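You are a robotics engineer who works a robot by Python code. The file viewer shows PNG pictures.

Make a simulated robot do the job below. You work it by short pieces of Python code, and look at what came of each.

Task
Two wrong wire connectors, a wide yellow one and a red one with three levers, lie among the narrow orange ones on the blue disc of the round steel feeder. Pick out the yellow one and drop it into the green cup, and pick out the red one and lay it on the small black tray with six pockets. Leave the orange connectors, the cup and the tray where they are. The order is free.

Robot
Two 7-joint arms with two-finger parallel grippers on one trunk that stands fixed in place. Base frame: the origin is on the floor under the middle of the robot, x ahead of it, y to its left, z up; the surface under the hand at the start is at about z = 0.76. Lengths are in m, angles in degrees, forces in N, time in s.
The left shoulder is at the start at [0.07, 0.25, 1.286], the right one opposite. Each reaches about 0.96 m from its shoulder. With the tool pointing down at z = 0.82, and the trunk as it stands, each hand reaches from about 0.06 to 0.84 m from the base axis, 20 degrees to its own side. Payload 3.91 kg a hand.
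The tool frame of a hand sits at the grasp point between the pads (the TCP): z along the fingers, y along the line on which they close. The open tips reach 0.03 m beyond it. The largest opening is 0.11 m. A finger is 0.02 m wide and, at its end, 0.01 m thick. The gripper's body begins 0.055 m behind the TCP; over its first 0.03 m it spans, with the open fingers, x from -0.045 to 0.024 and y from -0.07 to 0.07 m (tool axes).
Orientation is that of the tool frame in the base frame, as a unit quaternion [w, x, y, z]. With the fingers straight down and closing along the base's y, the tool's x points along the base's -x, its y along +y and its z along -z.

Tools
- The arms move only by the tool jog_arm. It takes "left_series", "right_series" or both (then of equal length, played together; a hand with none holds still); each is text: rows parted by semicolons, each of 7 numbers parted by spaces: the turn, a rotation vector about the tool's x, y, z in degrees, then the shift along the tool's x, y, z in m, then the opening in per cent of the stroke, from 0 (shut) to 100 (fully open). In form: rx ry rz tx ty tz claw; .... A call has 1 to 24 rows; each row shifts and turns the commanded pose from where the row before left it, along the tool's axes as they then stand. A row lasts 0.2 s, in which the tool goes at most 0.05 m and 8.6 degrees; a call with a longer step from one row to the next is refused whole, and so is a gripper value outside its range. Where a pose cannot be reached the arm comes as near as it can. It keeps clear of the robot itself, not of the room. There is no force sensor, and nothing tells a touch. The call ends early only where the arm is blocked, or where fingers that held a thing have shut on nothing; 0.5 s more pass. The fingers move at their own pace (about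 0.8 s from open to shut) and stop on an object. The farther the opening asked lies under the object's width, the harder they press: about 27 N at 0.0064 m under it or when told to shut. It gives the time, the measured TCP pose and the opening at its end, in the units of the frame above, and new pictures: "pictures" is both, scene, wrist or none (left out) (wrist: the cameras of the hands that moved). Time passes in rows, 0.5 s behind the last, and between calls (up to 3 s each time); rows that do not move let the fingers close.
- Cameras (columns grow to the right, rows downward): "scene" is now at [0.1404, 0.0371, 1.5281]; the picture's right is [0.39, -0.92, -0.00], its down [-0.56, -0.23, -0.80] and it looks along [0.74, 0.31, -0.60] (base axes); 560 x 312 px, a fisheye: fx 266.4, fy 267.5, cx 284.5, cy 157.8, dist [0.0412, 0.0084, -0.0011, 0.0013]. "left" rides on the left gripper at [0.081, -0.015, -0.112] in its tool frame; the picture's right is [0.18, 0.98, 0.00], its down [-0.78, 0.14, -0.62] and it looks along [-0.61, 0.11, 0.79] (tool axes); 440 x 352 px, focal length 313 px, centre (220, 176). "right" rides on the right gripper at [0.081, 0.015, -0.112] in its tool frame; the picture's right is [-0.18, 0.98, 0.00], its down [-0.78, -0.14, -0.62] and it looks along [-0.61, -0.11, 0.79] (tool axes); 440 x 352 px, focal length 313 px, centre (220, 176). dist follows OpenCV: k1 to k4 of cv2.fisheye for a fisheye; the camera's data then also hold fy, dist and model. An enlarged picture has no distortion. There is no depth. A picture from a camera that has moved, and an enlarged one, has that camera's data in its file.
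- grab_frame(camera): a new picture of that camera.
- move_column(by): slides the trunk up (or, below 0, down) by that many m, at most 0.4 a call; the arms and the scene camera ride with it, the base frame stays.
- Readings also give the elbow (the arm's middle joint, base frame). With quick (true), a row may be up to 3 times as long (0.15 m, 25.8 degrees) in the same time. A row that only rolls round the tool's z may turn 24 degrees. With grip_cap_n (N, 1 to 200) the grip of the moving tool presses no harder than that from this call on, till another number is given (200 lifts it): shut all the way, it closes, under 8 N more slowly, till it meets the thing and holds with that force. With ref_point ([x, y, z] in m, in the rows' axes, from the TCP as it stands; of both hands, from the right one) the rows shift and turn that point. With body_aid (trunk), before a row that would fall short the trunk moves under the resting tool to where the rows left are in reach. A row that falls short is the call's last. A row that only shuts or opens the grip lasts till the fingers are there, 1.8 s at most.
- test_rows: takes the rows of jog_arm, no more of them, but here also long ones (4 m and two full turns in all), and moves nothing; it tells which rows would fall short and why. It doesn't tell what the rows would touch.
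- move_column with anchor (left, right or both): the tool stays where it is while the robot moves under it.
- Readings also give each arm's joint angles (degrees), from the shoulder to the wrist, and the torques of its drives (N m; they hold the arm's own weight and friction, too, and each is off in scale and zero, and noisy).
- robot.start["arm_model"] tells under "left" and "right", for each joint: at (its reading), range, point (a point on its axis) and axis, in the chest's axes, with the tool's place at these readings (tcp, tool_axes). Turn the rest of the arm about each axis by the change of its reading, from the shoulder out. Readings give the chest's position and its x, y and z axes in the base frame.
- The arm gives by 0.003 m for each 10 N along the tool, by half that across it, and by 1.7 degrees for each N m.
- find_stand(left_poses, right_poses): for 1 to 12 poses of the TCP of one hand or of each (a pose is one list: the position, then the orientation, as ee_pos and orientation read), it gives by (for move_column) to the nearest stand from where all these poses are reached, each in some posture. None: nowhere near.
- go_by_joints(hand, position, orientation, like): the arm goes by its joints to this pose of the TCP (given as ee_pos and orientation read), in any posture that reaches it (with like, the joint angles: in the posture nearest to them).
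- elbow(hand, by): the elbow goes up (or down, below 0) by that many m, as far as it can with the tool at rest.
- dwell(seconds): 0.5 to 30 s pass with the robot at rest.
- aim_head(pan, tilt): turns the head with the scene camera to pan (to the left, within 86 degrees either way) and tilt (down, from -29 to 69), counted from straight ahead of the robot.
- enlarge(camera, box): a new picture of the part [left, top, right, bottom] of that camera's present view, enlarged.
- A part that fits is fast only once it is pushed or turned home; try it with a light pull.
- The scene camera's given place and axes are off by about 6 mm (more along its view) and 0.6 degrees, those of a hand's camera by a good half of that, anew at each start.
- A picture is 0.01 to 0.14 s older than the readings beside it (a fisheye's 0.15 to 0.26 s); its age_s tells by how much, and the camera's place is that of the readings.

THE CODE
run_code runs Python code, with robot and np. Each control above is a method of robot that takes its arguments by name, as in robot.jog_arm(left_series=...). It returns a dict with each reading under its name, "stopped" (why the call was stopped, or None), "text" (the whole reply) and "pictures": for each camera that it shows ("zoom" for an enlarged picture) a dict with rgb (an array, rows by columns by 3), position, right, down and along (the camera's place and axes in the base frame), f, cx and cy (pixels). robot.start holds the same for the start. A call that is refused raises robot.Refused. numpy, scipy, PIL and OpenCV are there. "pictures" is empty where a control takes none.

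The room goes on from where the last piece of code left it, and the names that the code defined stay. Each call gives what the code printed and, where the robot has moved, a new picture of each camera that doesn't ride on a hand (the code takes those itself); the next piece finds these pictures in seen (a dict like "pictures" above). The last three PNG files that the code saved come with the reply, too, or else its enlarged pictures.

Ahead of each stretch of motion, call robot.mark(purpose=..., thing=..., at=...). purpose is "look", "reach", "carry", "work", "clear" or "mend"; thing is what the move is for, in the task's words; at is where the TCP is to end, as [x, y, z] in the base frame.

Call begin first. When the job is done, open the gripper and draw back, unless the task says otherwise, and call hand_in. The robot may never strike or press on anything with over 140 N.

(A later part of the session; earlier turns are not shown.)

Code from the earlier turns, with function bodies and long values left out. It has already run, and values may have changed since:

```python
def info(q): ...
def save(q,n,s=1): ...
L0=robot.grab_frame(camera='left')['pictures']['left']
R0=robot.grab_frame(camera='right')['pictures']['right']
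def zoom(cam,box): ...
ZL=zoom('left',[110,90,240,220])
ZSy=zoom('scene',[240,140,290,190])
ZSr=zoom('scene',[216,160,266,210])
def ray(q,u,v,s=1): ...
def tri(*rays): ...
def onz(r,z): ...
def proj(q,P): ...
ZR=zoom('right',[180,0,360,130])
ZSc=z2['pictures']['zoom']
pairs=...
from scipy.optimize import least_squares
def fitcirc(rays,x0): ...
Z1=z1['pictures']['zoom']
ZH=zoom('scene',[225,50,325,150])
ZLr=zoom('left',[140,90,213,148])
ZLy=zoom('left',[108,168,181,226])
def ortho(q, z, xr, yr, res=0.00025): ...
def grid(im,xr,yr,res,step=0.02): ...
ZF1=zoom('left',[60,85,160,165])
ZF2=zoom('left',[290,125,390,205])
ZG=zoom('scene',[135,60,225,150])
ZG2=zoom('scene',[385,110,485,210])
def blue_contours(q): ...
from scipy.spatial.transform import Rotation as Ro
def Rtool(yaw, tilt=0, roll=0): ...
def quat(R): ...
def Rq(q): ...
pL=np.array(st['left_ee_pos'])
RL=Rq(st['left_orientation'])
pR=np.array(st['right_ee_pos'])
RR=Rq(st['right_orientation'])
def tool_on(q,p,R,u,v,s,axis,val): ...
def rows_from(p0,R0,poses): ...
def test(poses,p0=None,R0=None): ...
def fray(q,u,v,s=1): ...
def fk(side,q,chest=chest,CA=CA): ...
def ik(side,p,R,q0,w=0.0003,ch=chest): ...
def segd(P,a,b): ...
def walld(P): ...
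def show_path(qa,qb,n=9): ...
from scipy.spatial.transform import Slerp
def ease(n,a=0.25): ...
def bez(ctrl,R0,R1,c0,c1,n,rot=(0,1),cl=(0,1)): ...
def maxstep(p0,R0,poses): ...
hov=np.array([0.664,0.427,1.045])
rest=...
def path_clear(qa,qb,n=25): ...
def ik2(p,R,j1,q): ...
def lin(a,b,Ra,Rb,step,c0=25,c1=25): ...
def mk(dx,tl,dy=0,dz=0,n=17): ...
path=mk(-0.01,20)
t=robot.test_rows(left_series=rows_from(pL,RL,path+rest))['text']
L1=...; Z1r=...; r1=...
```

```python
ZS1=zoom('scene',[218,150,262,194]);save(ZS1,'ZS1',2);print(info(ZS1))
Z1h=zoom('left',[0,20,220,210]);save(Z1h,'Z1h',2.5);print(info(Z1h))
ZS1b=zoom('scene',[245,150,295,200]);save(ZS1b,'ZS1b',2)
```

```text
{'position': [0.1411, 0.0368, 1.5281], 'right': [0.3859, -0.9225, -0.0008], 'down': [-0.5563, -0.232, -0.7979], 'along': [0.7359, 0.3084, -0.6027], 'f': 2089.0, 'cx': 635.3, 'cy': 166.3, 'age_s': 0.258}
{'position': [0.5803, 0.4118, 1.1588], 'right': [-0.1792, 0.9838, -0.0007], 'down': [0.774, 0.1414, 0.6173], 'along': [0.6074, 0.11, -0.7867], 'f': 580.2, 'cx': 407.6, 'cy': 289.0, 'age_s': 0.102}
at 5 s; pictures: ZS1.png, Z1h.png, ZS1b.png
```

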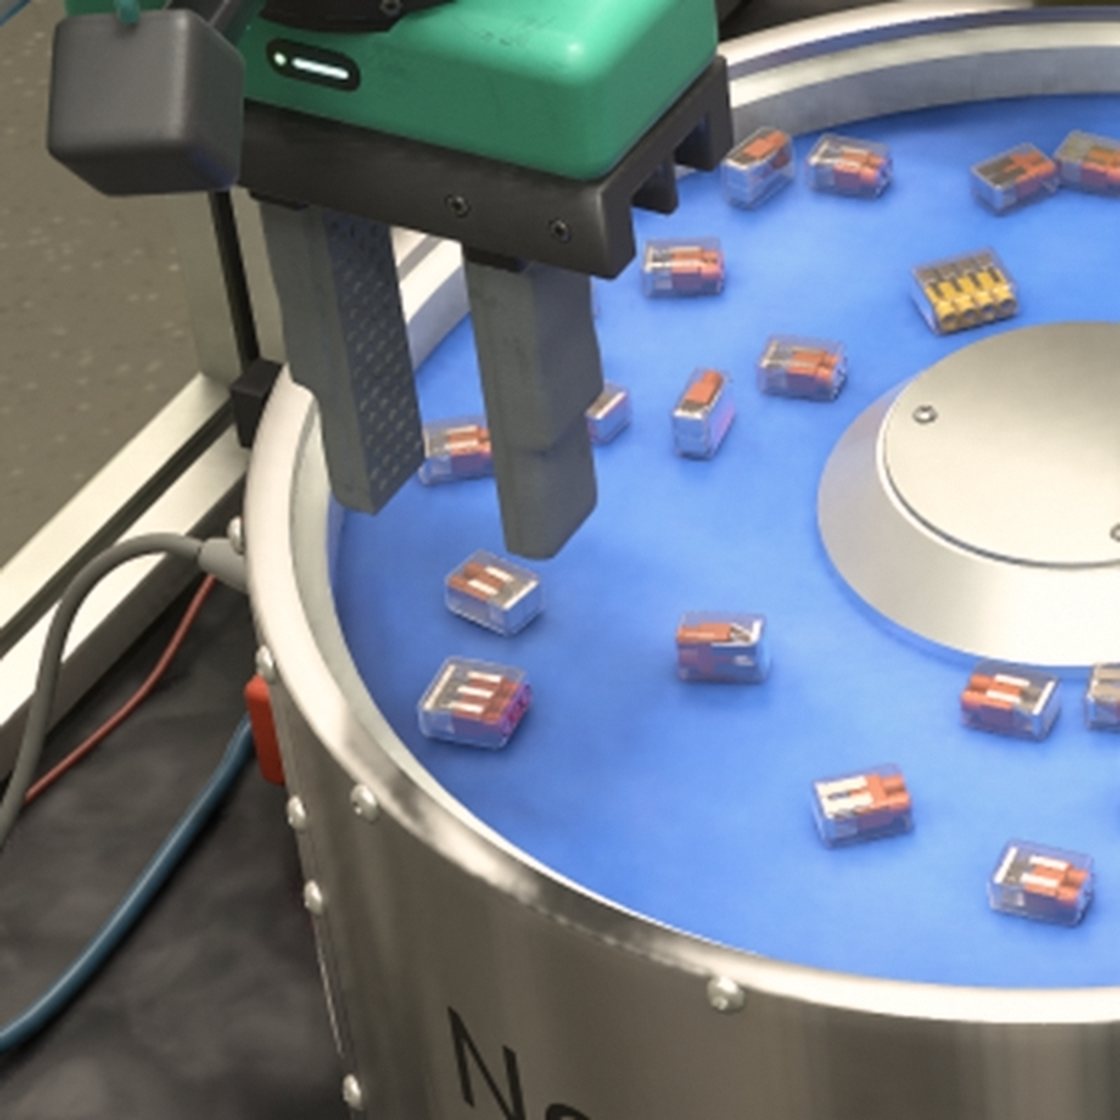

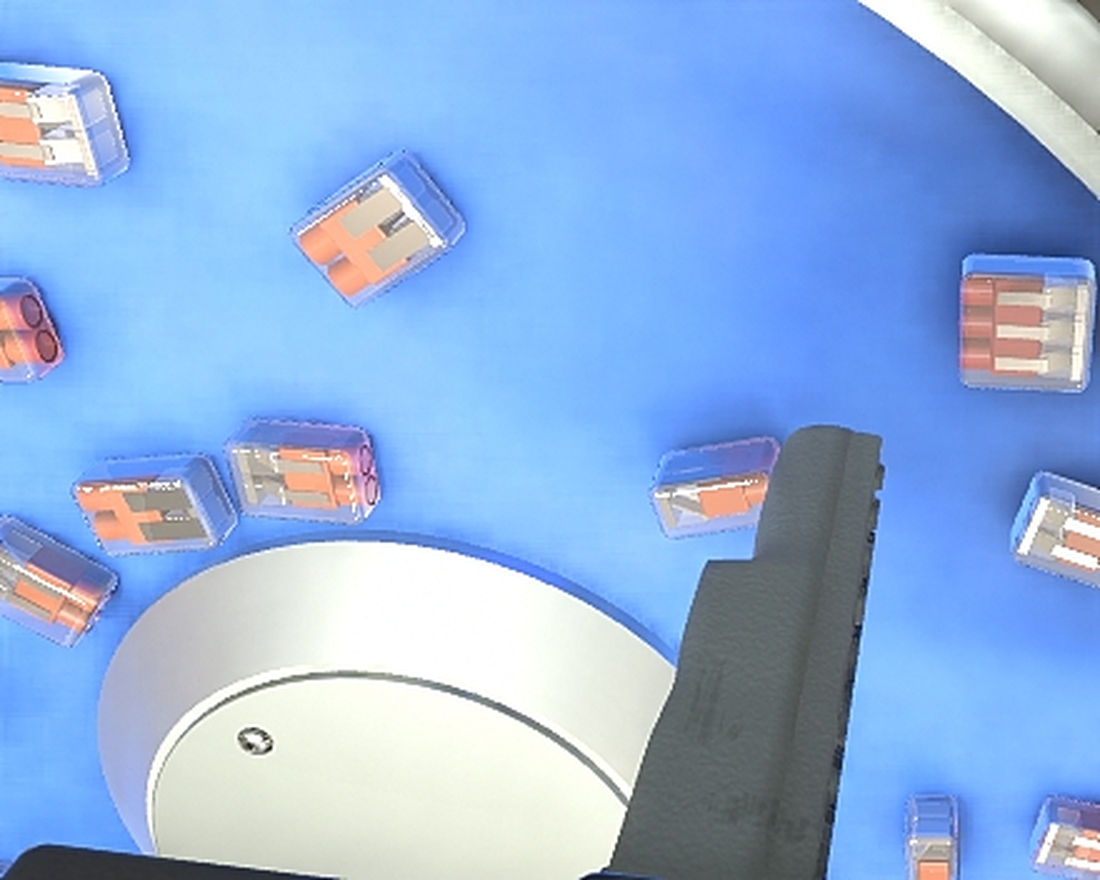

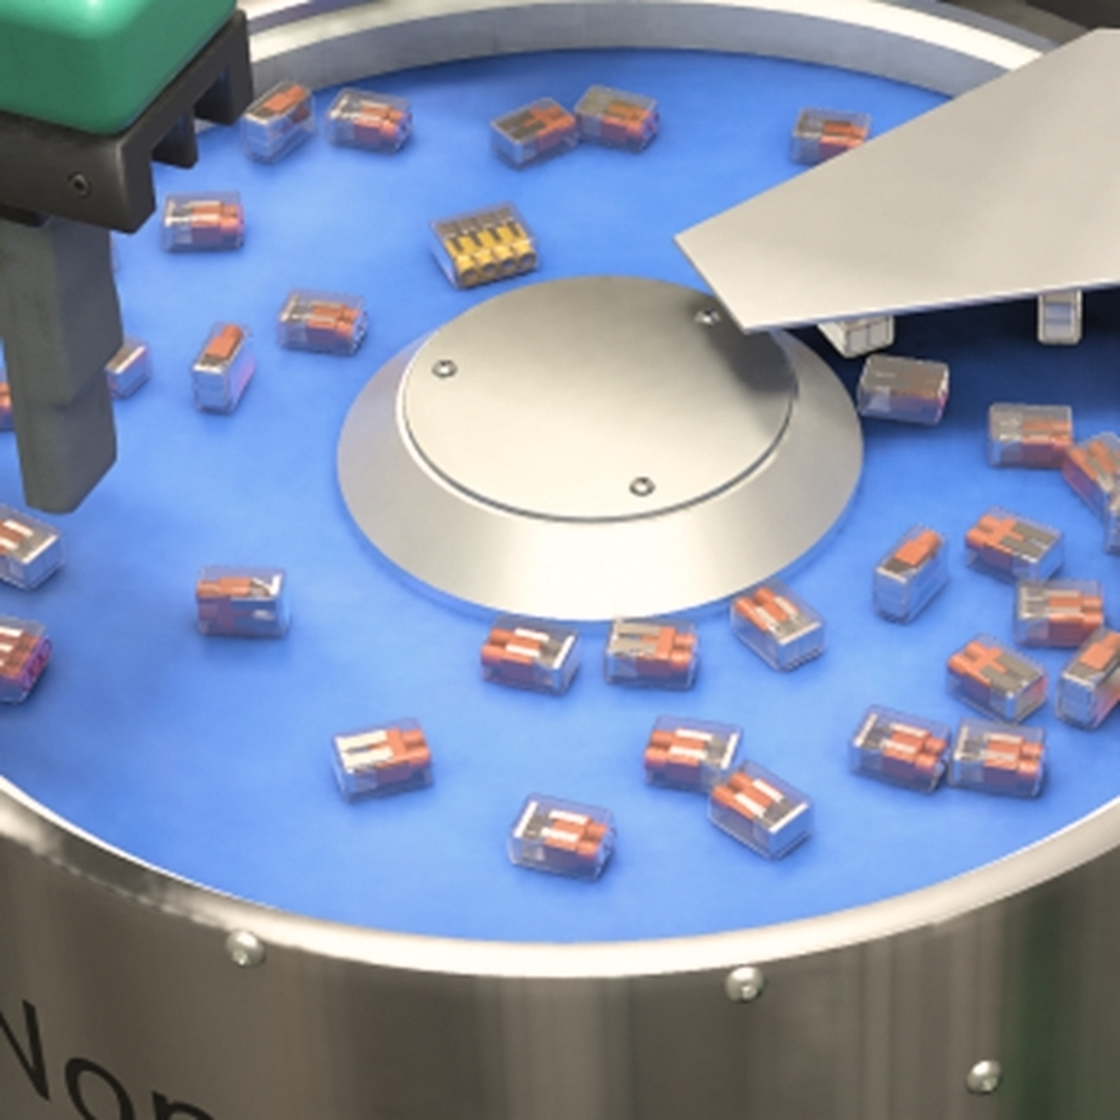

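```python
poses={'L0':(pL,RL),'R0':(pR,RR),'L1':(np.array(r1['left_ee_pos']),Rq(r1['left_orientation']))}
# tool orientation from the camera's data (more digits)
def camM(q): return np.array([q['right'],q['down'],q['along']]).T
views={} # id(q)->(cam, posekey)
def reg(cam,key,*qs):
    for q in qs: views[id(q)]=(cam,key)
reg('L','L0',L0,ZL,ZLr,ZLy,ZF1,ZF2);reg('L','L1',L1,Z1r,Z1h);reg('R','R0',R0,ZR)
reg('S','S0',Z1,ZSy,ZSr,ZSc,ZG,ZG2,ZH);reg('S','S1',ZS1,ZS1b)
W={'s1':[(ZLy,272,90,2),(ZSy,395,396,1.5),(ZS1b,444,368,2)],
's2':[(ZL,35,545,2),(ZSy,593,357,1.5),(ZS1b,707,317,2)],
's3':[(Z1h,255,741,2.5),(ZSy,543,484,1.5),(ZS1b,642,486,2)],
'red':[(ZLr,407,279,2),(Z1r,440,416,2.5),(ZS1,475,703,2),(ZSr,350,369,1.5)],
'yel':[(ZLy,451,400,2),(ZS1b,485,245,2)],
'o1':[(ZLr,504,544,2),(ZS1,493,593,2)],
'o4':[(ZL,407,450,2),(L1,403,407,2),(ZS1b,224,367,2)],
'o5':[(ZLy,631,196,2),(ZS1b,323,322,2)],
'oA':[(Z1h,378,228,2.5),(ZS1b,384,759,2)],
'oB':[(ZF1,104,78,2),(ZS1b,561,836,2)],
'oC':[(Z1h,303,471,2.5),(ZS1b,530,654,2)],
'oD':[(Z1h,156,504,2.5),(ZS1b,652,654,2)],
'ra':[(ZLr,722,222,2),(Z1r,905,318,2.5),(ZS1,264,664,2)],
'rb':[(L0,339,163,2),(L1,451,18,2),(ZS1,365,803,2)],
'rc':[(ZLr,727,48,2),(Z1r,818,138,2.5),(ZS1,296,813,2)],
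}
for k,(a,b) in pairs.items(): W[k]=[(ZR,*a,2),(ZSc,*b,1.5)]
# tool points: (view,u,v,s,posekey,name,half opening)
TP=[(ZF1,404,137,2,'L0',('p',1,-1,.055)),(ZF1,419,440,2,'L0',('p',-1,-1,.055)),(ZF2,309,97,2,'L0',('p',1,1,.055)),(ZF2,192,355,2,'L0',('p',-1,1,.055)),
(ZG,378,674,1.5,'L0',('p',1,1,.055)),(ZG,420,646,1.5,'L0',('p',-1,1,.055)),(ZG2,503,699,1.5,'R0',('p',1,-1,.055)),(ZG2,491,655,1.5,'R0',('p',-1,-1,.055)),(ZG2,97,598,1.5,'R0',('p',1,1,.055)),
(Z1r,207,595,2.5,'L1',('p',1,-1,.014)),(Z1r,636,666,2.5,'L1',('p',1,1,.014)),(ZS1,376,514,2,'L1',('p',1,1,.014)),(ZS1,424,461,2,'L1',('p',-1,1,.014)),
(R0,220,268,2,'R0',('p',1,-1,.055)),(R0,246,326,2,'R0',('p',-1,-1,.055)),(R0,651,199,2,'R0',('p',1,1,.055))]
for q,s,key,pts in ((L0,2,'L0',[(57,465),(247,486),(659,532),(813,549)]),(ZG,1.5,'L0',[(539,475),(478,464),(336,435),(280,423)]),(ZS1,2,'L1',[(559,230),(458,205)]),(ZG2,1.5,'R0',[(620,468),(526,449),(309,404),(225,387)]),(R0,2,'R0',[(47,528),(195,511),(596,465),(780,444)])):
    for i,uv in enumerate(pts): TP.append((q,*uv,s,key,('s',i)))
same_z=[['s1','s2','s3'],['red','yel','o1','o5','oA','oB','oC','oD'],['nl','nr','fr','fl'],['b1','b2']]
def rv(v): return Ro.from_rotvec(v).as_matrix()
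def BA(verbose=True):
    keys=sorted(set(v[1] for v in views.values())|set(poses));names=list(W)
    X0={k:tri(*[ray(*o) for o in W[k]])[0] for k in names}
    def unpack(x):
        i=0;D={}
        for c in ['S','L','R']+keys: D[c]=x[i:i+6];i+=6
        D['g']=x[i:i+7];i+=7
        D['X']={k:X0[k]+x[i+3*j:i+3*j+3] for j,k in enumerate(names)};return D
    def cam(q,D):
        c,k=views[id(q)];M=camM(q);o=np.array(q['position'])
        o2=o+M@D[c][:3];M2=M@rv(D[c][3:])
        c0=poses[k][0] if k in poses else o
        Rk=rv(D[k][3:]);return c0+Rk@(o2-c0)+D[k][:3],Rk@M2
    def res(q,u,v,s,P,D,sig):
        o,M=cam(q,D);d=M.T@(P-o)
        e=np.array([d[0]/d[2]-(u/s-q['cx'])/q['f'],d[1]/d[2]-(v/s-q['cy'])/q['f']])
        return e/np.hypot(0.8/q['f'],sig/d[2])
    def f(x):
        D=unpack(x);r=[]
        r+=list(D['S'][:3]/[.004,.004,.008])+list(D['S'][3:]/0.008)
        for c in 'LR': r+=list(D[c][:3]/[.0025,.0025,.004])+list(D[c][3:]/0.005)
        for k in keys: r+=list(D[k][:3]/0.0006)+list(D[k][3:]/0.0015)
        g=D['g'];r+=list(g/[.0003,.0005,.0004,.005,.005,.005,.005])
        for k in names:
            for o in W[k]: r+=list(res(*o,D['X'][k],D,0.0002))
        for q,u,v,s,k,n in TP:
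            if n[0]=='p': t=np.array([n[1]*(0.0096+g[0]),n[2]*(n[3]+0.0005+g[1]),0.0298+g[2]])
            else: t=np.array([0.022+g[3],[-(0.045+g[4]),-(0.025+g[5]),0.025+g[5],0.045+g[4]][n[1]],-0.06+g[6]])
            P=poses[k][0]+D[k][:3]+rv(D[k][3:])@poses[k][1]@t
            r+=list(res(q,u,v,s,P,D,0.0003))
        for G in same_z:
            z=np.array([D['X'][k][2] for k in G]);r+=list((z-z.mean())/0.0004)
        return np.array(r)
    n=6*(3+len(keys))+7+3*len(names)
    s=least_squares(f,np.zeros(n),x_scale=0.001,loss='soft_l1',f_scale=2)
    D=unpack(s.x);C=np.sqrt(np.diag(np.linalg.inv(s.jac.T@s.jac)))
    if verbose:
        print('rms',np.sqrt(np.mean(s.fun**2)),np.abs(s.fun).max())
        for c in ['S','L','R']+keys+['g']: print(c,D[c])
        for j,k in enumerate(names): print(k,D['X'][k],C[n-3*len(names)+3*j:][:3])
    def fix(q):
        o,M=cam(q,D);q2=dict(q);q2.update(position=o,right=M[:,0],down=M[:,1],along=M[:,2]);return q2
    return D,fix
D,fix=BA()
```

```text
rms 0.9991013290570544 9.126805056554572
S [-0.0038 -0.0037 -0.005   0.0023  0.0052  0.0054]
L [-0.0012 -0.0005 -0.0011 -0.0028  0.0012  0.0047]
R [ 0.0037  0.001  -0.0035  0.0009 -0.0041 -0.0039]
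L0 [-0.0001 -0.0004  0.0003 -0.0031 -0.0024 -0.0004]
L1 [ 0.0002  0.0001 -0.0001  0.0026  0.0021  0.0009]
R0 [-0.      0.0002 -0.0003 -0.0002  0.0002 -0.0001]
S0 [ 0.0002 -0.0002  0.0002  0.001   0.0005 -0.0005]
S1 [-0.0002  0.0002 -0.0001 -0.0009 -0.0006  0.0003]
g [-0.0002  0.0001  0.0001  0.0011  0.0011  0.0003 -0.0037]
s1 [0.7594 0.3751 0.9845] [0.001  0.0006 0.0011]
s2 [0.7972 0.3302 0.9845] [0.0012 0.0007 0.0011]
s3 [0.7392 0.3201 0.9846] [0.001  0.0006 0.001 ]
red [0.6578 0.4268 0.9693] [0.0008 0.0006 0.001 ]
yel [0.8206 0.3955 0.9697] [0.0012 0.0007 0.0011]
o1 [0.6884 0.4407 0.9696] [0.0009 0.0007 0.001 ]
o4 [0.7566 0.4282 0.971 ] [0.0013 0.0008 0.0014]
o5 [0.7813 0.4168 0.9695] [0.0011 0.0007 0.001 ]
oA [0.66   0.3405 0.9696] [0.0008 0.0006 0.001 ]
oB [0.6537 0.2995 0.9696] [0.0009 0.0006 0.001 ]
oC [0.6984 0.3268 0.9698] [0.0009 0.0006 0.001 ]
oD [0.7081 0.3044 0.9696] [0.0009 0.0006 0.001 ]
ra [0.6372 0.4594 0.9855] [0.0008 0.0006 0.0011]
rb [0.6096 0.4196 0.9861] [0.0008 0.0006 0.0011]
rc [0.6354 0.4576 0.9471] [0.0008 0.0007 0.0012]
nl [ 0.6054 -0.0781  0.7689] [0.0022 0.001  0.004 ]
nr [ 0.6449 -0.1466  0.7689] [0.0025 0.0014 0.004 ]
fr [ 0.7485 -0.0877  0.7689] [0.0032 0.0012 0.004 ]
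fl [ 0.7096 -0.0192  0.7689] [0.0029 0.0009 0.004 ]
b1 [0.8355 0.0414 0.7579] [0.0052 0.0011 0.006 ]
b2 [ 0.8353 -0.0987  0.7579] [0.0051 0.0015 0.006 ]
at 5 s; pictures: none, as the robot has not moved
```

```python
def resid():
    for k in W:
        print(k,[np.round((proj(fix(q),D['X'][k])*s-[u,v]),1).tolist() for q,u,v,s in W[k]])
    g=D['g']
    for q,u,v,s,k,n in TP:
        if n[0]=='p': t=np.array([n[1]*(0.0096+g[0]),n[2]*(n[3]+0.0005+g[1]),0.0298+g[2]])
        else: t=np.array([0.022+g[3],[-(0.045+g[4]),-(0.025+g[5]),0.025+g[5],0.045+g[4]][n[1]],-0.06+g[6]])
        P=poses[k][0]+D[k][:3]+rv(D[k][3:])@poses[k][1]@t
        print(views[id(q)],k,n,np.round(proj(fix(q),P)*s-[u,v],1))
resid()
for k in ('red','ra','rb','rc','o4'):
    print(k,tri(*[ray(*o) for o in W[k][:2]]))
```

```text
s1 [[-0.0, 0.2], [-0.3, 0.1], [0.3, 0.1]]
s2 [[-0.5, 0.6], [-0.9, 0.3], [0.7, -0.1]]
s3 [[-0.0, 1.0], [-0.0, 0.4], [-0.1, 0.3]]
red [[-1.7, 0.8], [1.7, -2.2], [0.2, -1.9], [-0.2, -0.0]]
yel [[0.6, -0.2], [0.8, 0.2]]
o1 [[0.6, -1.2], [0.9, -1.3]]
o4 [[-0.9, 0.4], [1.1, 0.4], [-0.2, 0.6]]
o5 [[-0.5, -0.0], [-0.6, -0.4]]
oA [[-0.0, 0.3], [-0.1, 0.4]]
oB [[-0.1, 0.4], [-0.1, 0.6]]
oC [[1.3, -0.3], [1.0, 0.5]]
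oD [[0.0, -0.2], [0.1, -0.2]]
ra [[0.6, 0.0], [2.6, -1.9], [4.7, -0.9]]
rb [[-0.5, -0.2], [1.0, -0.3], [0.7, -0.2]]
rc [[-0.4, 0.7], [3.3, -1.5], [2.8, -0.0]]
nl [[-0.1, -0.2], [0.0, -0.1]]
nr [[-1.1, 0.1], [-0.7, -0.1]]
fr [[0.0, 0.1], [-0.0, 0.1]]
fl [[0.8, 0.3], [0.4, 0.4]]
b1 [[-0.1, 0.1], [-0.1, 0.0]]
b2 [[0.3, -0.1], [0.2, 0.0]]
('L', 'L0') L0 ('p', 1, -1, 0.055) [-2.5 13.6]
('L', 'L0') L0 ('p', -1, -1, 0.055) [-3.3  2.1]
('L', 'L0') L0 ('p', 1, 1, 0.055) [-12.7   8.7]
('L', 'L0') L0 ('p', -1, 1, 0.055) [-7.3  1.5]
('S', 'S0') L0 ('p', 1, 1, 0.055) [ 1.3 -0.4]
('S', 'S0') L0 ('p', -1, 1, 0.055) [ 0.3 -0.1]
('S', 'S0') R0 ('p', 1, -1, 0.055) [-1.4 -1.4]
('S', 'S0') R0 ('p', -1, -1, 0.055) [ 1.8 -0.4]
('S', 'S0') R0 ('p', 1, 1, 0.055) [-0.9 -0.2]
('L', 'L1') L1 ('p', 1, -1, 0.014) [44.2 -8.6]
('L', 'L1') L1 ('p', 1, 1, 0.014) [ 32.7 -13.6]
('S', 'S1') L1 ('p', 1, 1, 0.014) [-7.8  2. ]
('S', 'S1') L1 ('p', -1, 1, 0.014) [-5.  -0.9]
('R', 'R0') R0 ('p', 1, -1, 0.055) [-0.2 -0.2]
('R', 'R0') R0 ('p', -1, -1, 0.055) [-0.3 -1.2]
('R', 'R0') R0 ('p', 1, 1, 0.055) [-1.2 -0.4]
('L', 'L0') L0 ('s', 0) [-1.   0.3]
('L', 'L0') L0 ('s', 1) [-2.9  0.3]
('L', 'L0') L0 ('s', 2) [-2.6  0.3]
('L', 'L0') L0 ('s', 3) [-4.3  0.3]
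('S', 'S0') L0 ('s', 0) [0.4 0.6]
('S', 'S0') L0 ('s', 1) [ 0.6 -0.7]
('S', 'S0') L0 ('s', 2) [-0.1 -0.6]
('S', 'S0') L0 ('s', 3) [-0.3  0.1]
('S', 'S1') L1 ('s', 0) [-2.4  1.6]
('S', 'S1') L1 ('s', 1) [-4.6  0.6]
('S', 'S0') R0 ('s', 0) [1.2 0.3]
('S', 'S0') R0 ('s', 1) [1.  0.1]
('S', 'S0') R0 ('s', 2) [-0.1  0.6]
('S', 'S0') R0 ('s', 3) [-0.9  0.3]
('R', 'R0') R0 ('s', 0) [0.3 0.7]
('R', 'R0') R0 ('s', 1) [0.9 0.6]
('R', 'R0') R0 ('s', 2) [1.2 0.3]
('R', 'R0') R0 ('s', 3) [-0.1  0.2]
red (array([0.6627, 0.428 , 0.9578]), [0.00017906783962870102, 0.00017906783962867834])
ra (array([0.6391, 0.461 , 0.9796]), [0.00018837213032089022, 0.00018837213032080335])
rb (array([0.6113, 0.4205, 0.9795]), [0.00041209573185776283, 0.0004120957318579311])
rc (array([0.6379, 0.4592, 0.9386]), [3.707161997684442e-05, 3.707161997688912e-05])
o4 (array([0.7597, 0.4294, 0.9659]), [0.0011512599578628968, 0.0011512599578626156])
at 5 s; pictures: none, as the robot has not moved
```

```python
R1=robot.grab_frame(camera='right')['pictures']['right'];print(info(R0));print(info(R1))
for q,k in ((L0,'L0'),(L1,'L1'),(R0,'R0'),(R1,'R0')):
    p,R=poses[k];print(k,R.T@(q['position']-p),(R.T@camM(q)).T.ravel())
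def orth(M):
    U,_,Vt=np.linalg.svd(M);return U@Vt
mount={'L':(np.array([0.081,-0.0145,-0.1115]),orth(poses['L0'][1].T@camM(L0)+poses['L1'][1].T@camM(L1))),'R':(np.array([0.081,0.0145,-0.1115]),orth(RR.T@camM(R0)+RR.T@camM(R1)))}
Sref=(np.array([0.1407,0.037,1.5281]),orth(camM(ZS1)+camM(Z1)))
def BA(verbose=True):
    keys=sorted(set(v[1] for v in views.values())|set(poses));names=list(W)
    X0={k:tri(*[ray(*o) for o in W[k]])[0] for k in names}
    def unpack(x):
        i=0;D={}
        for c in ['S','L','R']+keys: D[c]=x[i:i+6];i+=6
        D['g']=x[i:i+7];i+=7
        D['X']={k:X0[k]+x[i+3*j:i+3*j+3] for j,k in enumerate(names)}
        D['T']={k:(poses[k][0]+D[k][:3],rv(D[k][3:])@poses[k][1]) for k in poses}
        D['C']={}
        for c,k in set(views.values()):
            if c=='S':
                o,M=Sref;D['C'][c,k]=(o+M@D[c][:3]+D[k][:3],rv(D[k][3:])@M@rv(D[c][3:]))
            else:
                o,M=mount[c];p,R=D['T'][k];D['C'][c,k]=(p+R@(o+M@D[c][:3]),R@M@rv(D[c][3:]))
        return D
    def res(q,u,v,s,P,D,sig):
        o,M=D['C'][views[id(q)]];d=M.T@(P-o)
        e=np.array([d[0]/d[2]-(u/s-q['cx'])/q['f'],d[1]/d[2]-(v/s-q['cy'])/q['f']])
        return e/np.hypot(0.7/q['f'],sig/d[2])
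    def f(x):
        D=unpack(x);r=[]
        r+=list(D['S'][:3]/[.004,.004,.008])+list(D['S'][3:]/0.008)
        for c in 'LR': r+=list(D[c][:3]/[.0025,.0025,.004])+list(D[c][3:]/0.005)
        for k in keys: r+=list(D[k][:3]/0.0004)+list(D[k][3:]/(0.002 if k in poses else 0.0007))
        g=D['g'];r+=list(g/[.0003,.0005,.0004,.005,.005,.005,.005])
        for k in names:
            for o in W[k]: r+=list(res(*o,D['X'][k],D,0.00015))
        for q,u,v,s,k,n in TP:
            if n[0]=='p': t=np.array([n[1]*(0.0096+g[0]),n[2]*(n[3]+0.0005+g[1]),0.0298+g[2]])
            else: t=np.array([0.022+g[3],[-(0.045+g[4]),-(0.025+g[5]),0.025+g[5],0.045+g[4]][n[1]],-0.06+g[6]])
            r+=list(res(q,u,v,s,D['T'][k][0]+D['T'][k][1]@t,D,0.00025))
        for G in same_z:
            z=np.array([D['X'][k][2] for k in G]);r+=list((z-z.mean())/0.0004)
        return np.array(r)
    n=6*(3+len(keys))+7+3*len(names)
    s=least_squares(f,np.zeros(n),x_scale=0.001,loss='soft_l1',f_scale=2)
    D=unpack(s.x);C=np.sqrt(np.diag(np.linalg.inv(s.jac.T@s.jac)))
    if verbose:
        print('rms',np.sqrt(np.mean(s.fun**2)),np.abs(s.fun).max())
        for c in ['S','L','R']+keys+['g']: print(c,D[c])
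        for j,k in enumerate(names): print(k,D['X'][k],C[n-3*len(names)+3*j:][:3])
    def fix(q):
        o,M=D['C'][views[id(q)]];q2=dict(q);q2.update(position=o,right=M[:,0],down=M[:,1],along=M[:,2]);return q2
    return D,fix
D,fix=BA();resid()
```

```text
{'position': [0.4909, -0.0743, 1.3236], 'right': [0.1793, 0.9838, -0.0007], 'down': [0.7767, -0.1412, 0.6138], 'along': [0.6037, -0.1106, -0.7895], 'f': 313.2, 'cx': 220.0, 'cy': 176.0, 'age_s': 0.093}
{'position': [0.4908, -0.0745, 1.3235], 'right': [0.1793, 0.9837, -0.0017], 'down': [0.7774, -0.1407, 0.6131], 'along': [0.6028, -0.1113, -0.79], 'f': 313.2, 'cx': 220.0, 'cy': 176.0, 'age_s': 0.112}
L0 [ 0.0826 -0.0119 -0.1107] [ 0.1801  0.9836  0.0011 -0.7753  0.1427 -0.6153 -0.6054  0.11    0.7883]
L1 [ 0.0813 -0.0146 -0.112 ] [ 0.1772  0.9842  0.0003 -0.7755  0.1399 -0.6158 -0.606   0.1088  0.7879]
R0 [ 0.081   0.0132 -0.1108] [-0.1773  0.9842 -0.0016 -0.7758 -0.1409 -0.6151 -0.6055 -0.1078  0.7885]
R0 [ 0.0811  0.013  -0.1107] [-0.1773  0.9841 -0.0006 -0.7765 -0.1404 -0.6144 -0.6046 -0.1085  0.789 ]
rms 0.44240666843957316 1.7092358505764023
S [-0.0025 -0.0051 -0.006  -0.0001  0.003   0.0069]
L [ 0.0014 -0.0015 -0.001  -0.0031  0.0018  0.0019]
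R [ 0.0023  0.001  -0.0031  0.0029 -0.0032 -0.0046]
L0 [-0.0004  0.0003  0.0001  0.0001  0.0007  0.0011]
L1 [ 0.0004 -0.0005 -0.      0.0002 -0.0007  0.0002]
R0 [ 0.      0.0001 -0.0002 -0.      0.0003  0.0001]
S0 [-0.0001  0.0001  0.0001  0.0001 -0.      0.0003]
S1 [ 0.0001 -0.     -0.     -0.0001  0.     -0.0003]
g [-0.      0.0003  0.0001  0.0012  0.0009  0.0002 -0.0041]
s1 [0.7601 0.3765 0.9827] [0.0008 0.0005 0.0009]
s2 [0.7982 0.3315 0.9825] [0.001  0.0006 0.0009]
s3 [0.7402 0.3214 0.9826] [0.0008 0.0005 0.0009]
red [0.6578 0.4283 0.9678] [0.0006 0.0005 0.0008]
yel [0.8213 0.397  0.9679] [0.001  0.0006 0.0009]
o1 [0.6887 0.4421 0.9681] [0.0007 0.0005 0.0009]
o4 [0.7573 0.4298 0.9691] [0.0011 0.0006 0.0012]
o5 [0.7819 0.4183 0.9677] [0.0009 0.0006 0.0009]
oA [0.6604 0.3418 0.9679] [0.0007 0.0005 0.0008]
oB [0.6541 0.3005 0.9681] [0.0007 0.0004 0.0008]
oC [0.6991 0.3281 0.9681] [0.0007 0.0005 0.0008]
oD [0.7089 0.3056 0.9678] [0.0008 0.0005 0.0008]
ra [0.6363 0.4606 0.9857] [0.0006 0.0005 0.0009]
rb [0.6092 0.4209 0.9854] [0.0006 0.0005 0.0009]
rc [0.6349 0.4589 0.9467] [0.0007 0.0005 0.001 ]
nl [ 0.6044 -0.078   0.7683] [0.002  0.0009 0.0035]
nr [ 0.644  -0.1465  0.7684] [0.0022 0.0012 0.0035]
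fr [ 0.7475 -0.0874  0.7683] [0.0029 0.001  0.0036]
fl [ 0.7085 -0.0189  0.7683] [0.0027 0.0008 0.0036]
b1 [0.8347 0.042  0.7566] [0.0047 0.0009 0.0054]
b2 [ 0.8347 -0.0983  0.7566] [0.0047 0.0013 0.0054]
s1 [[0.2, 0.3], [0.2, -0.1], [-0.1, 0.8]]
s2 [[-0.6, 0.7], [-0.5, 0.2], [0.1, 0.1]]
s3 [[-0.1, -0.1], [0.3, -0.1], [-0.5, 0.1]]
red [[0.7, -0.3], [-2.5, 0.5], [-0.6, -0.2], [-0.6, -0.1]]
yel [[-0.1, 0.2], [-0.2, 0.2]]
o1 [[0.8, -0.5], [1.1, -0.2]]
o4 [[-0.4, 1.0], [-0.3, 0.6], [-0.7, 1.1]]
o5 [[-0.8, 0.5], [-1.1, 0.0]]
oA [[-0.8, 1.3], [-0.8, 1.0]]
oB [[0.2, 0.4], [0.1, 0.7]]
oC [[0.6, -0.2], [0.5, 0.2]]
oD [[-0.2, -0.6], [-0.1, -0.8]]
ra [[0.9, -2.1], [0.2, 0.5], [1.8, -1.6]]
rb [[-0.2, -0.4], [-0.6, 0.5], [-0.6, 0.2]]
rc [[-0.3, -0.4], [1.9, -0.0], [1.6, -0.2]]
nl [[-0.1, -0.0], [-0.0, -0.1]]
nr [[-1.0, 0.2], [-0.7, -0.1]]
fr [[0.1, -0.1], [0.1, -0.0]]
fl [[0.8, 0.2], [0.5, 0.3]]
b1 [[-0.2, 0.0], [-0.1, 0.0]]
b2 [[0.4, -0.1], [0.3, 0.0]]
('L', 'L0') L0 ('p', 1, -1, 0.055) [0.5 0.7]
('L', 'L0') L0 ('p', -1, -1, 0.055) [-0.5 -3.8]
('L', 'L0') L0 ('p', 1, 1, 0.055) [-1.2  0.7]
('L', 'L0') L0 ('p', -1, 1, 0.055) [ 0.7 -0.8]
('S', 'S0') L0 ('p', 1, 1, 0.055) [0.2 0. ]
('S', 'S0') L0 ('p', -1, 1, 0.055) [-0.  -0.1]
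('S', 'S0') R0 ('p', 1, -1, 0.055) [-1.  -0.7]
('S', 'S0') R0 ('p', -1, -1, 0.055) [ 2.2 -0.7]
('S', 'S0') R0 ('p', 1, 1, 0.055) [-1.6 -0.1]
('L', 'L1') L1 ('p', 1, -1, 0.014) [2.3 1.6]
('L', 'L1') L1 ('p', 1, 1, 0.014) [-2.1 -0.7]
('S', 'S1') L1 ('p', 1, 1, 0.014) [-1.3  1.1]
('S', 'S1') L1 ('p', -1, 1, 0.014) [ 2.4 -3.2]
('R', 'R0') R0 ('p', 1, -1, 0.055) [-0.6 -0.7]
('R', 'R0') R0 ('p', -1, -1, 0.055) [-0.4 -0.5]
('R', 'R0') R0 ('p', 1, 1, 0.055) [-0.7 -0.7]
('L', 'L0') L0 ('s', 0) [ 0.8 -0.9]
('L', 'L0') L0 ('s', 1) [-0.3 -0.5]
('L', 'L0') L0 ('s', 2) [0.8 0.2]
('L', 'L0') L0 ('s', 3) [-0.3  0.5]
('S', 'S0') L0 ('s', 0) [-0.4  1.2]
('S', 'S0') L0 ('s', 1) [ 0.1 -0.3]
('S', 'S0') L0 ('s', 2) [ 0.1 -0.4]
('S', 'S0') L0 ('s', 3) [0.1 0.1]
('S', 'S1') L1 ('s', 0) [ 0.5 -0.1]
('S', 'S1') L1 ('s', 1) [-1.3 -0.6]
('S', 'S0') R0 ('s', 0) [0.6 0.1]
('S', 'S0') R0 ('s', 1) [ 0.6 -0.1]
('S', 'S0') R0 ('s', 2) [0.3 0.6]
('S', 'S0') R0 ('s', 3) [-0.4  0.3]
('R', 'R0') R0 ('s', 0) [0.4 0.6]
('R', 'R0') R0 ('s', 1) [1.1 0.5]
('R', 'R0') R0 ('s', 2) [0.9 0.4]
('R', 'R0') R0 ('s', 3) [-0.5  0.4]
at 5 s; pictures: none, as the robot has not moved
```

```python
a=fix(Z1r);b=fix(ZS1);c=fix(ZLr);e=fix(ZS1b)
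C=np.array([onz(ray(a,*p,2.5),0.972) for p in [(333,335),(543,340),(536,526),(331,520)]]);print(C,C.mean(0))
for i in range(4):
    d=C[(i+1)%4]-C[i];print('  ',np.linalg.norm(d).round(4),np.degrees(np.arctan2(d[1],d[0])).round(1))
print('bottom near edge',[onz(ray(a,440,310,2.5),z) for z in (0.963,0.964)])
def edge_pts(q,box,s):
    cc=blue_contours(q)*s
    m=(cc[:,0]>box[0])&(cc[:,0]<box[2])&(cc[:,1]>box[1])&(cc[:,1]<box[3]);return cc[m]
rr=[ray(a,*p,2.5) for p in [(308,0),(430,101),(540,210),(680,368),(780,517),(860,690)]]
rr+=[ray(c,*p,2) for p in [(272,0),(440,115),(600,266),(700,390),(800,554),(864,700)]]
rr+=[ray(b,*p,2) for p in [(430,772),(560,873),(740,947),(1000,989)]]
rr+=[ray(e,*p,2) for p in [(570,941),(900,897),(1118,790)]]
rr+=[ray(fix(L1),302,0,2)]
rc,err=fitcirc(rr,[0.767,0.343,0.98,0.157]);print('rim inner',rc,err)
print('hub centre',(D['X']['s1']+D['X']['s2']+D['X']['s3'])/3)
for p in [(690,50),(500,62),(300,115)]:
    P=onz(ray(e,*p,2),0.963);print('disc edge',np.linalg.norm(P[:2]-rc[:2]))
O=np.array([onz(ray(c,*p,2),0.972) for p in [(448,490),(593,530),(560,626),(418,585)]]);print(O)
red=D['X']['red']
def finger_polys(p,yaw,op):
    R=Rtool(yaw);return [np.array([p+(R@np.array([x,s*y,0]))[:2] for x,y in ((.01,op/2),(.01,op/2+.0105),(-.01,op/2+.0105),(-.01,op/2))]) for s in (1,-1)]
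def polyd(A,B): return min(min(segd(p,B[i],B[(i+1)%len(B)]) for p in A for i in range(len(B))),min(segd(p,A[i],A[(i+1)%len(A)]) for p in B for i in range(len(A))))
for yaw in (8,0,-8):
  for sx in (0.002,0.004,0.006):
    for sy in (0,-0.0015):
        p=red[:2]+Ro.from_euler('z',yaw,degrees=True).apply([sx,sy,0])[:2]
        F=finger_polys(p,yaw,0.028)
        print(yaw,sx,sy,'wall',(rc[3]-np.linalg.norm(F[0]-rc[:2],axis=1).max()).round(4),'red',polyd(F[0],C[:,:2]).round(4),polyd(F[1],C[:,:2]).round(4),'o1',polyd(F[0],O[:,:2]).round(4))
```

```text
[[0.6507 0.4181 0.972 ]
 [0.648  0.4354 0.972 ]
 [0.6644 0.4383 0.972 ]
 [0.6671 0.4205 0.972 ]] [0.6576 0.4281 0.972 ]
   0.0174 99.0
   0.0167 10.1
   0.0179 -81.5
   0.0166 -171.6
bottom near edge [array([0.6503, 0.4272, 0.963 ]), array([0.65  , 0.4271, 0.964 ])]
rim inner [0.7659 0.3437 0.9778 0.1575] 0.0009745387322712129
hub centre [0.7662 0.3431 0.9826]
disc edge 0.15954017450610528
disc edge 0.1564725379822537
disc edge 0.15181323588305687
[[0.6806 0.4353 0.972 ]
 [0.6829 0.4517 0.972 ]
 [0.6961 0.4495 0.972 ]
 [0.6935 0.4331 0.972 ]]
8 0.002 0 wall -0.0033 red 0.005 0.0049 o1 0.0139
8 0.002 -0.0015 wall -0.0022 red 0.0035 0.0064 o1 0.0135
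8 0.004 0 wall -0.002 red 0.005 0.0049 o1 0.012
8 0.004 -0.0015 wall -0.0009 red 0.0035 0.0064 o1 0.0116
8 0.006 0 wall -0.0008 red 0.005 0.0049 o1 0.0101
8 0.006 -0.0015 wall 0.0004 red 0.0035 0.0064 o1 0.0096
0 0.002 0 wall -0.0018 red 0.004 0.0038 o1 0.0117
0 0.002 -0.0015 wall -0.0007 red 0.0025 0.0053 o1 0.0115
0 0.004 0 wall -0.0003 red 0.004 0.0039 o1 0.0097
0 0.004 -0.0015 wall 0.0007 red 0.0025 0.0054 o1 0.0095
0 0.006 0 wall 0.0011 red 0.004 0.0042 o1 0.0077
0 0.006 -0.0015 wall 0.0022 red 0.0025 0.0057 o1 0.0075
-8 0.002 0 wall 0.0001 red 0.0032 0.0029 o1 0.0096
-8 0.002 -0.0015 wall 0.001 red 0.0017 0.0044 o1 0.0096
-8 0.004 0 wall 0.0018 red 0.0032 0.0029 o1 0.0076
-8 0.004 -0.0015 wall 0.0026 red 0.0017 0.0044 o1 0.0076
-8 0.006 0 wall 0.0033 red 0.0032 0.0033 o1 0.0056
-8 0.006 -0.0015 wall 0.0043 red 0.0017 0.0047 o1 0.0056
at 5 s; pictures: none, as the robot has not moved
```

```python
def meas(r,side='left'): return np.array(r[side+'_ee_pos']),Rq(r[side+'_orientation'])
yawR=-3
gp=red[:2]+Ro.from_euler('z',yawR,degrees=True).apply([0.006,-0.0017,0])[:2];print(gp)
p0,R0_=D['T']['L1']
R0_=Rtool(0)
tg=np.r_[gp,1.014]
path=bez([p0,np.r_[gp,1.03],tg],R0_,Rtool(yawR),25,25,3)
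robot.mark(purpose='reach',thing='red connector',at=[float(gp[0]),float(gp[1]),0.995])
r=robot.jog_arm(left_series=rows_from(p0,R0_,path),pictures='wrist');print(r['text']);r2=r
L2=r['pictures']['left'];poses['L2']=meas(r)
Z2r=zoom('left',[160,55,310,175]);save(Z2r,'Z2r',2.5)
ZS2=zoom('scene',[218,150,262,194]);save(ZS2,'ZS2',2)
Z2h=zoom('left',[0,20,220,210]);save(Z2h,'Z2h',2.5)
reg('L','L2',L2,Z2r,Z2h);reg('S','S2',ZS2)
```

```text
[0.6637 0.4263]
time_s: 6.4
left_ee_pos: [0.6642, 0.4282, 1.0135]
left_orientation: [0.0, 0.022, 1.0, -0.002]
left_opening: 0.0283
left_joint angles: [54.0, 46.0, -42.0, 79.0, 61.7, -103.4, 16.6]
left_joint torques: [21.39, 8.31, 7.67, 4.28, 0.04, -0.21, -0.24]
left_elbow: [0.3121, 0.5284, 1.1303]
right_ee_pos: [0.5717, -0.0882, 1.2125]
right_orientation: [-0.001, 0.001, 1.0, -0.001]
right_opening: 0.11
right_joint angles: [99.9, 29.1, -85.3, 98.4, -80.2, 98.1, -109.7]
right_joint torques: [25.0, -0.79, 7.92, -0.88, -0.07, 0.04, 0.19]
right_elbow: [0.4236, -0.4264, 1.3508]
left joints allow a turn about the tool's z of: [190.0, -160.0]
trunk travel left (down, up): [-0.721, 0.219]
chest position: [0.0062, 0.0019, 1.2863]
chest axes: [[1.0, 0.0, -0.0043], [0.0, 1.0, -0.0009], [0.0043, 0.0009, 1.0]]
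head pan, tilt: [22.7, 36.8]
at 6 s; pictures: scene, Z2r.png, ZS2.png, Z2h.png
```

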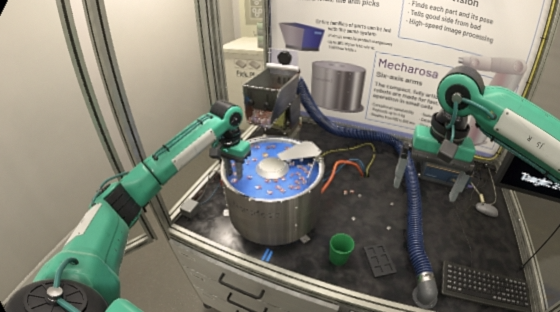

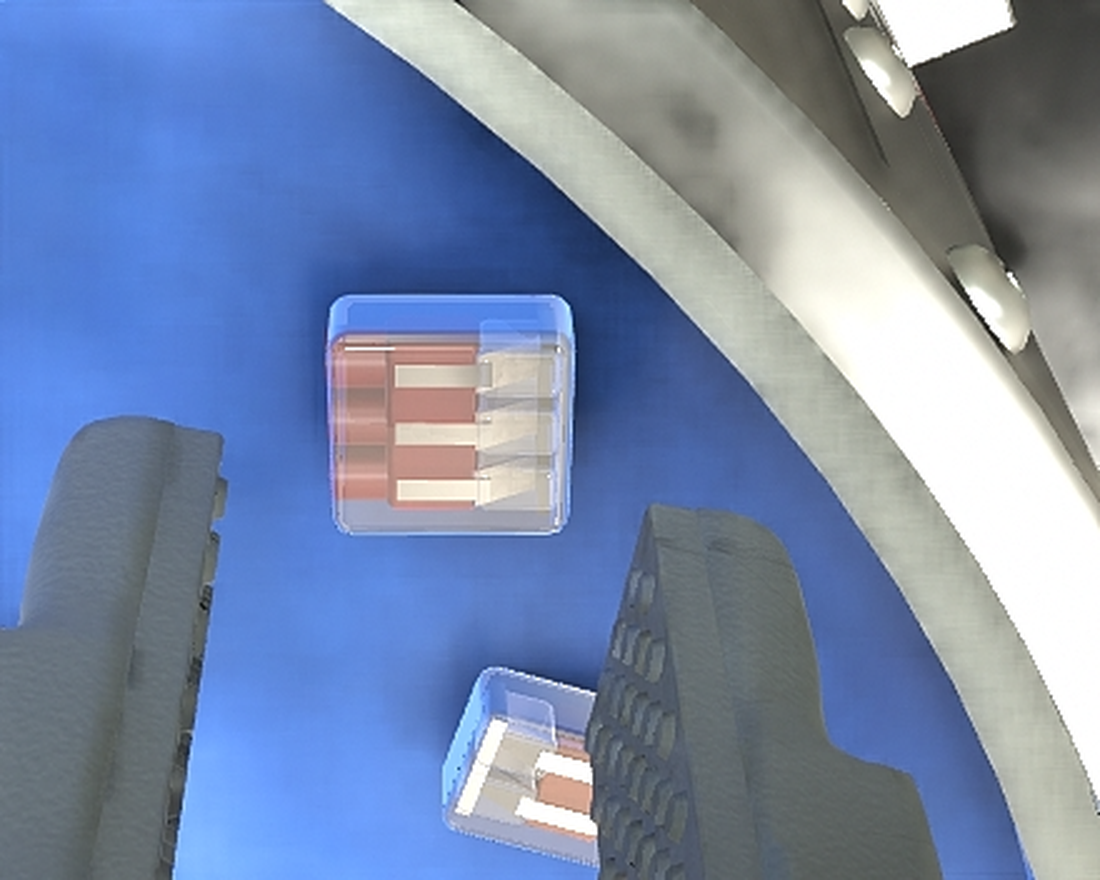

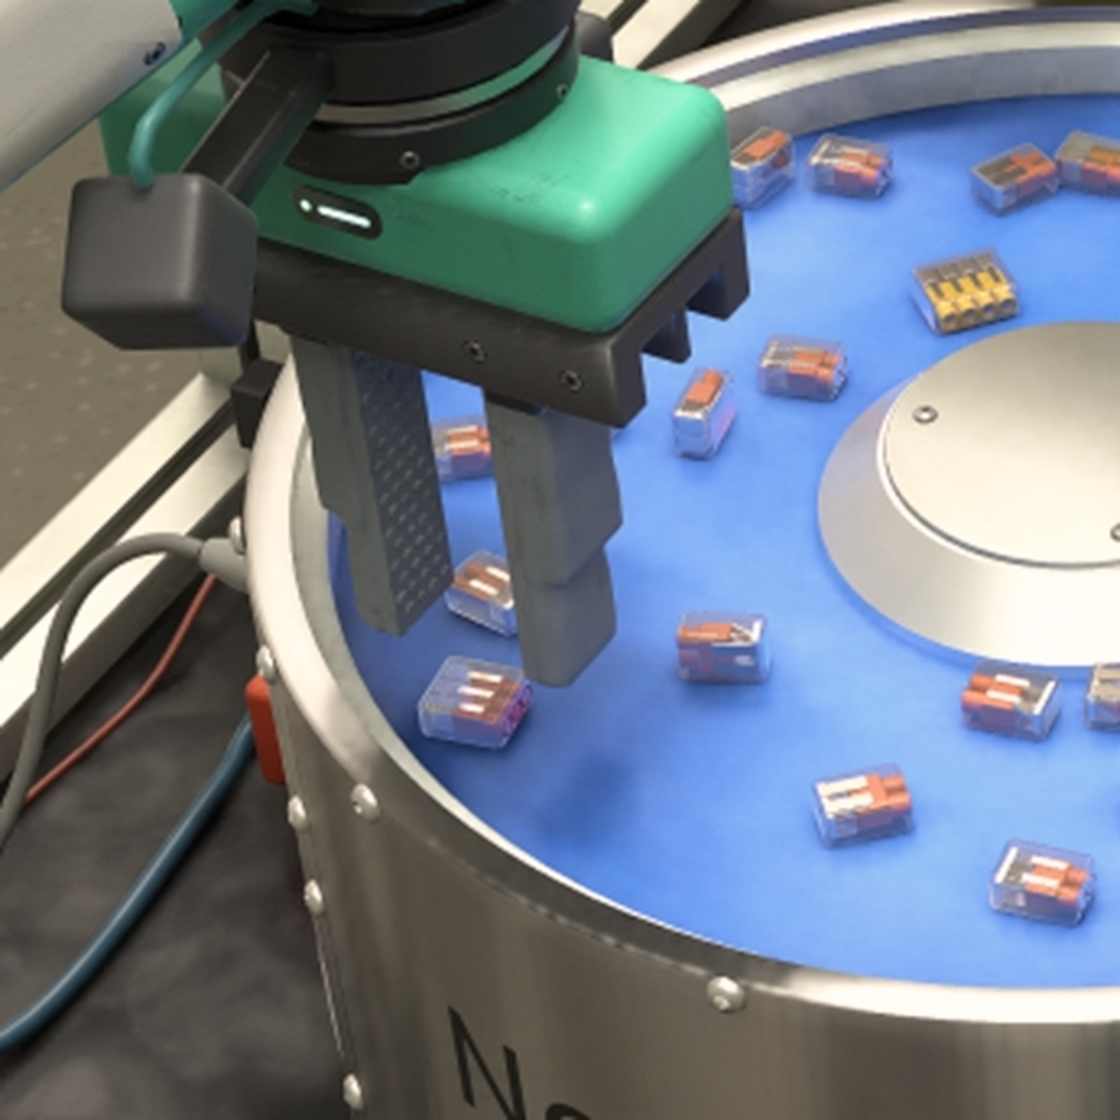

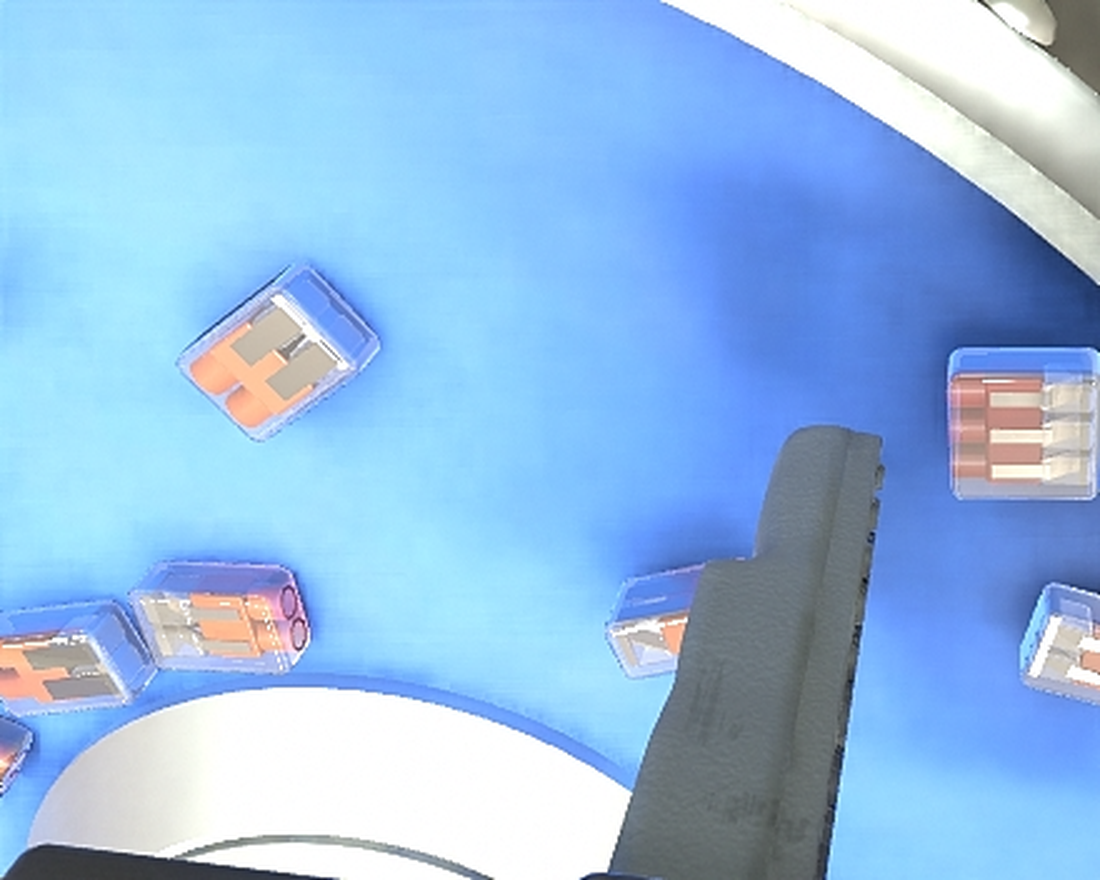

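```python
W['red']+=[(Z2r,451,415,2.5),(ZS2,475,703,2)]
W['oA']+=[(Z2h,279,352,2.5)];W['oC']+=[(Z2h,221,617,2.5)]
W['ra']+=[(Z2r,990,298,2.5),(ZS2,264,664,2)];W['rb']+=[(ZS2,365,803,2)];W['s1']+=[(ZS2,925,413,2)]
TP+=[(ZS2,402,636,2,'L2',('p',1,1,.014)),(ZS2,453,582,2,'L2',('p',-1,1,.014)),(ZS2,572,380,2,'L2',('s',0)),(ZS2,475,351,2,'L2',('s',1))]
D,fix=BA()
p2,R2=D['T']['L2'];print('tool',p2,'red in tool',R2.T@(D['X']['red']-p2))
a=fix(Z2r)
for uv in ((652,505),(790,560),(828,745),(911,772),(221,434),(62,455),(22,625)):
    print(uv,tool_on(a,p2,R2,*uv,2.5,0,0.0096))
rr=[ray(fix(Z1r),*p,2.5) for p in [(308,0),(430,101),(540,210),(680,368),(780,517),(860,690)]]
rr+=[ray(fix(ZLr),*p,2) for p in [(272,0),(440,115),(600,266),(700,390),(800,554),(864,700)]]
rr+=[ray(fix(ZS1),*p,2) for p in [(430,772),(560,873),(740,947),(1000,989)]]
rr+=[ray(a,*p,2.5) for p in [(327,0),(500,137),(750,383),(880,555),(975,730)]]
print(fitcirc(rr,rc))
```

```text
rms 0.49820960765873035 2.681840504151944
S [-0.0027 -0.0049 -0.0061  0.0005  0.0031  0.0069]
L [ 0.0013 -0.0016 -0.0012 -0.0037  0.0024  0.0018]
R [ 0.0023  0.001  -0.0032  0.0025 -0.0032 -0.0044]
L0 [-0.0005  0.0006  0.0003  0.0002  0.0005  0.0013]
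L1 [ 0.0006 -0.     -0.0001  0.0004 -0.0011  0.0005]
L2 [-0.0001 -0.0011 -0.      0.0005  0.0005 -0.0003]
R0 [ 0.      0.0002 -0.0002  0.0002  0.0002  0.0002]
S0 [-0.0001  0.      0.0001  0.0001 -0.      0.0003]
S1 [ 0.0001 -0.     -0.0001 -0.0001  0.0001 -0.0003]
S2 [ 0.      0.      0.     -0.0001 -0.     -0.0001]
g [-0.0001  0.0003  0.0001  0.0012  0.001   0.0003 -0.004 ]
s1 [0.7606 0.377  0.9826] [0.0007 0.0005 0.0008]
s2 [0.7987 0.332  0.9824] [0.0008 0.0005 0.0008]
s3 [0.7407 0.3218 0.9824] [0.0007 0.0004 0.0008]
red [0.6582 0.4288 0.9677] [0.0005 0.0004 0.0007]
yel [0.822  0.3976 0.9677] [0.0009 0.0005 0.0008]
o1 [0.6892 0.4426 0.9679] [0.0006 0.0005 0.0008]
o4 [0.7579 0.4304 0.9689] [0.001  0.0006 0.0011]
o5 [0.7825 0.4189 0.9675] [0.0008 0.0005 0.0008]
oA [0.6609 0.3424 0.9676] [0.0005 0.0004 0.0007]
oB [0.6545 0.3009 0.9679] [0.0006 0.0004 0.0008]
oC [0.6996 0.3286 0.9678] [0.0006 0.0004 0.0007]
oD [0.7094 0.306  0.9676] [0.0007 0.0004 0.0008]
ra [0.6365 0.461  0.9855] [0.0005 0.0004 0.0008]
rb [0.6095 0.4214 0.9854] [0.0005 0.0004 0.0008]
rc [0.6351 0.4594 0.9466] [0.0005 0.0005 0.0009]
nl [ 0.6046 -0.0778  0.7683] [0.002  0.0008 0.0035]
nr [ 0.6443 -0.1463  0.7683] [0.0022 0.0012 0.0035]
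fr [ 0.7478 -0.0872  0.7683] [0.0029 0.001  0.0036]
fl [ 0.7088 -0.0187  0.7683] [0.0026 0.0008 0.0035]
b1 [0.835  0.0422 0.7566] [0.0047 0.0009 0.0054]
b2 [ 0.835  -0.0981  0.7566] [0.0047 0.0013 0.0054]
tool [0.6641 0.4271 1.0135] red in tool [0.0059 0.0016 0.0458]
(652, 505) [0.0096 0.015  0.0297]
(790, 560) [0.0096 0.0243 0.0251]
(828, 745) [0.0096 0.0239 0.0029]
(911, 772) [0.0096 0.0288 0.0013]
(221, 434) [ 0.0096 -0.015   0.0299]
(62, 455) [ 0.0096 -0.0249  0.0235]
(22, 625) [ 0.0096 -0.0246  0.0027]
(array([0.7655, 0.3451, 0.977 , 0.1563]), np.float64(0.0006762633718187527))
at 6 s; pictures: none, as the robot has not moved
```

```python
r=robot.jog_arm(left_series='0 0 0 0 0 0.008 25; 0 0 0 0 0 0.007 25; 0 0 0 0 0 0.0036 25; 0 0 0 0 0 0 0',grip_cap_n=15,pictures='wrist');print(r['text']);r3=r
L3=r['pictures']['left'];poses['L3']=meas(r)
Z3r=zoom('left',[160,65,290,169]);save(Z3r,'Z3r',2)
ZS3=zoom('scene',[218,150,262,194]);save(ZS3,'ZS3',1.5)
```

```text
time_s: 8.4
left_ee_pos: [0.6638, 0.428, 0.9953]
left_orientation: [0.0, 0.027, 1.0, -0.002]
left_opening: 0.0174
left_joint angles: [52.5, 45.8, -42.3, 78.4, 61.0, -101.4, 15.7]
left_joint torques: [21.49, 8.11, 8.02, 4.47, -0.04, -0.17, -0.22]
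left_elbow: [0.3077, 0.5279, 1.1237]
right_ee_pos: [0.5715, -0.0882, 1.2125]
right_orientation: [-0.001, 0.001, 1.0, -0.001]
right_opening: 0.11
right_joint angles: [99.8, 29.1, -85.3, 98.4, -80.2, 98.1, -109.7]
right_joint torques: [25.18, -0.79, 7.75, -1.09, -0.09, 0.09, 0.21]
right_elbow: [0.4261, -0.428, 1.3507]
left joints allow a turn about the tool's z of: [190.0, -170.0]
trunk travel left (down, up): [-0.721, 0.219]
chest position: [0.0061, 0.0019, 1.2863]
chest axes: [[1.0, 0.0, -0.0042], [0.0, 1.0, -0.0009], [0.0042, 0.0009, 1.0]]
head pan, tilt: [22.7, 36.8]
at 8 s; pictures: scene, Z3r.png, ZS3.png
```

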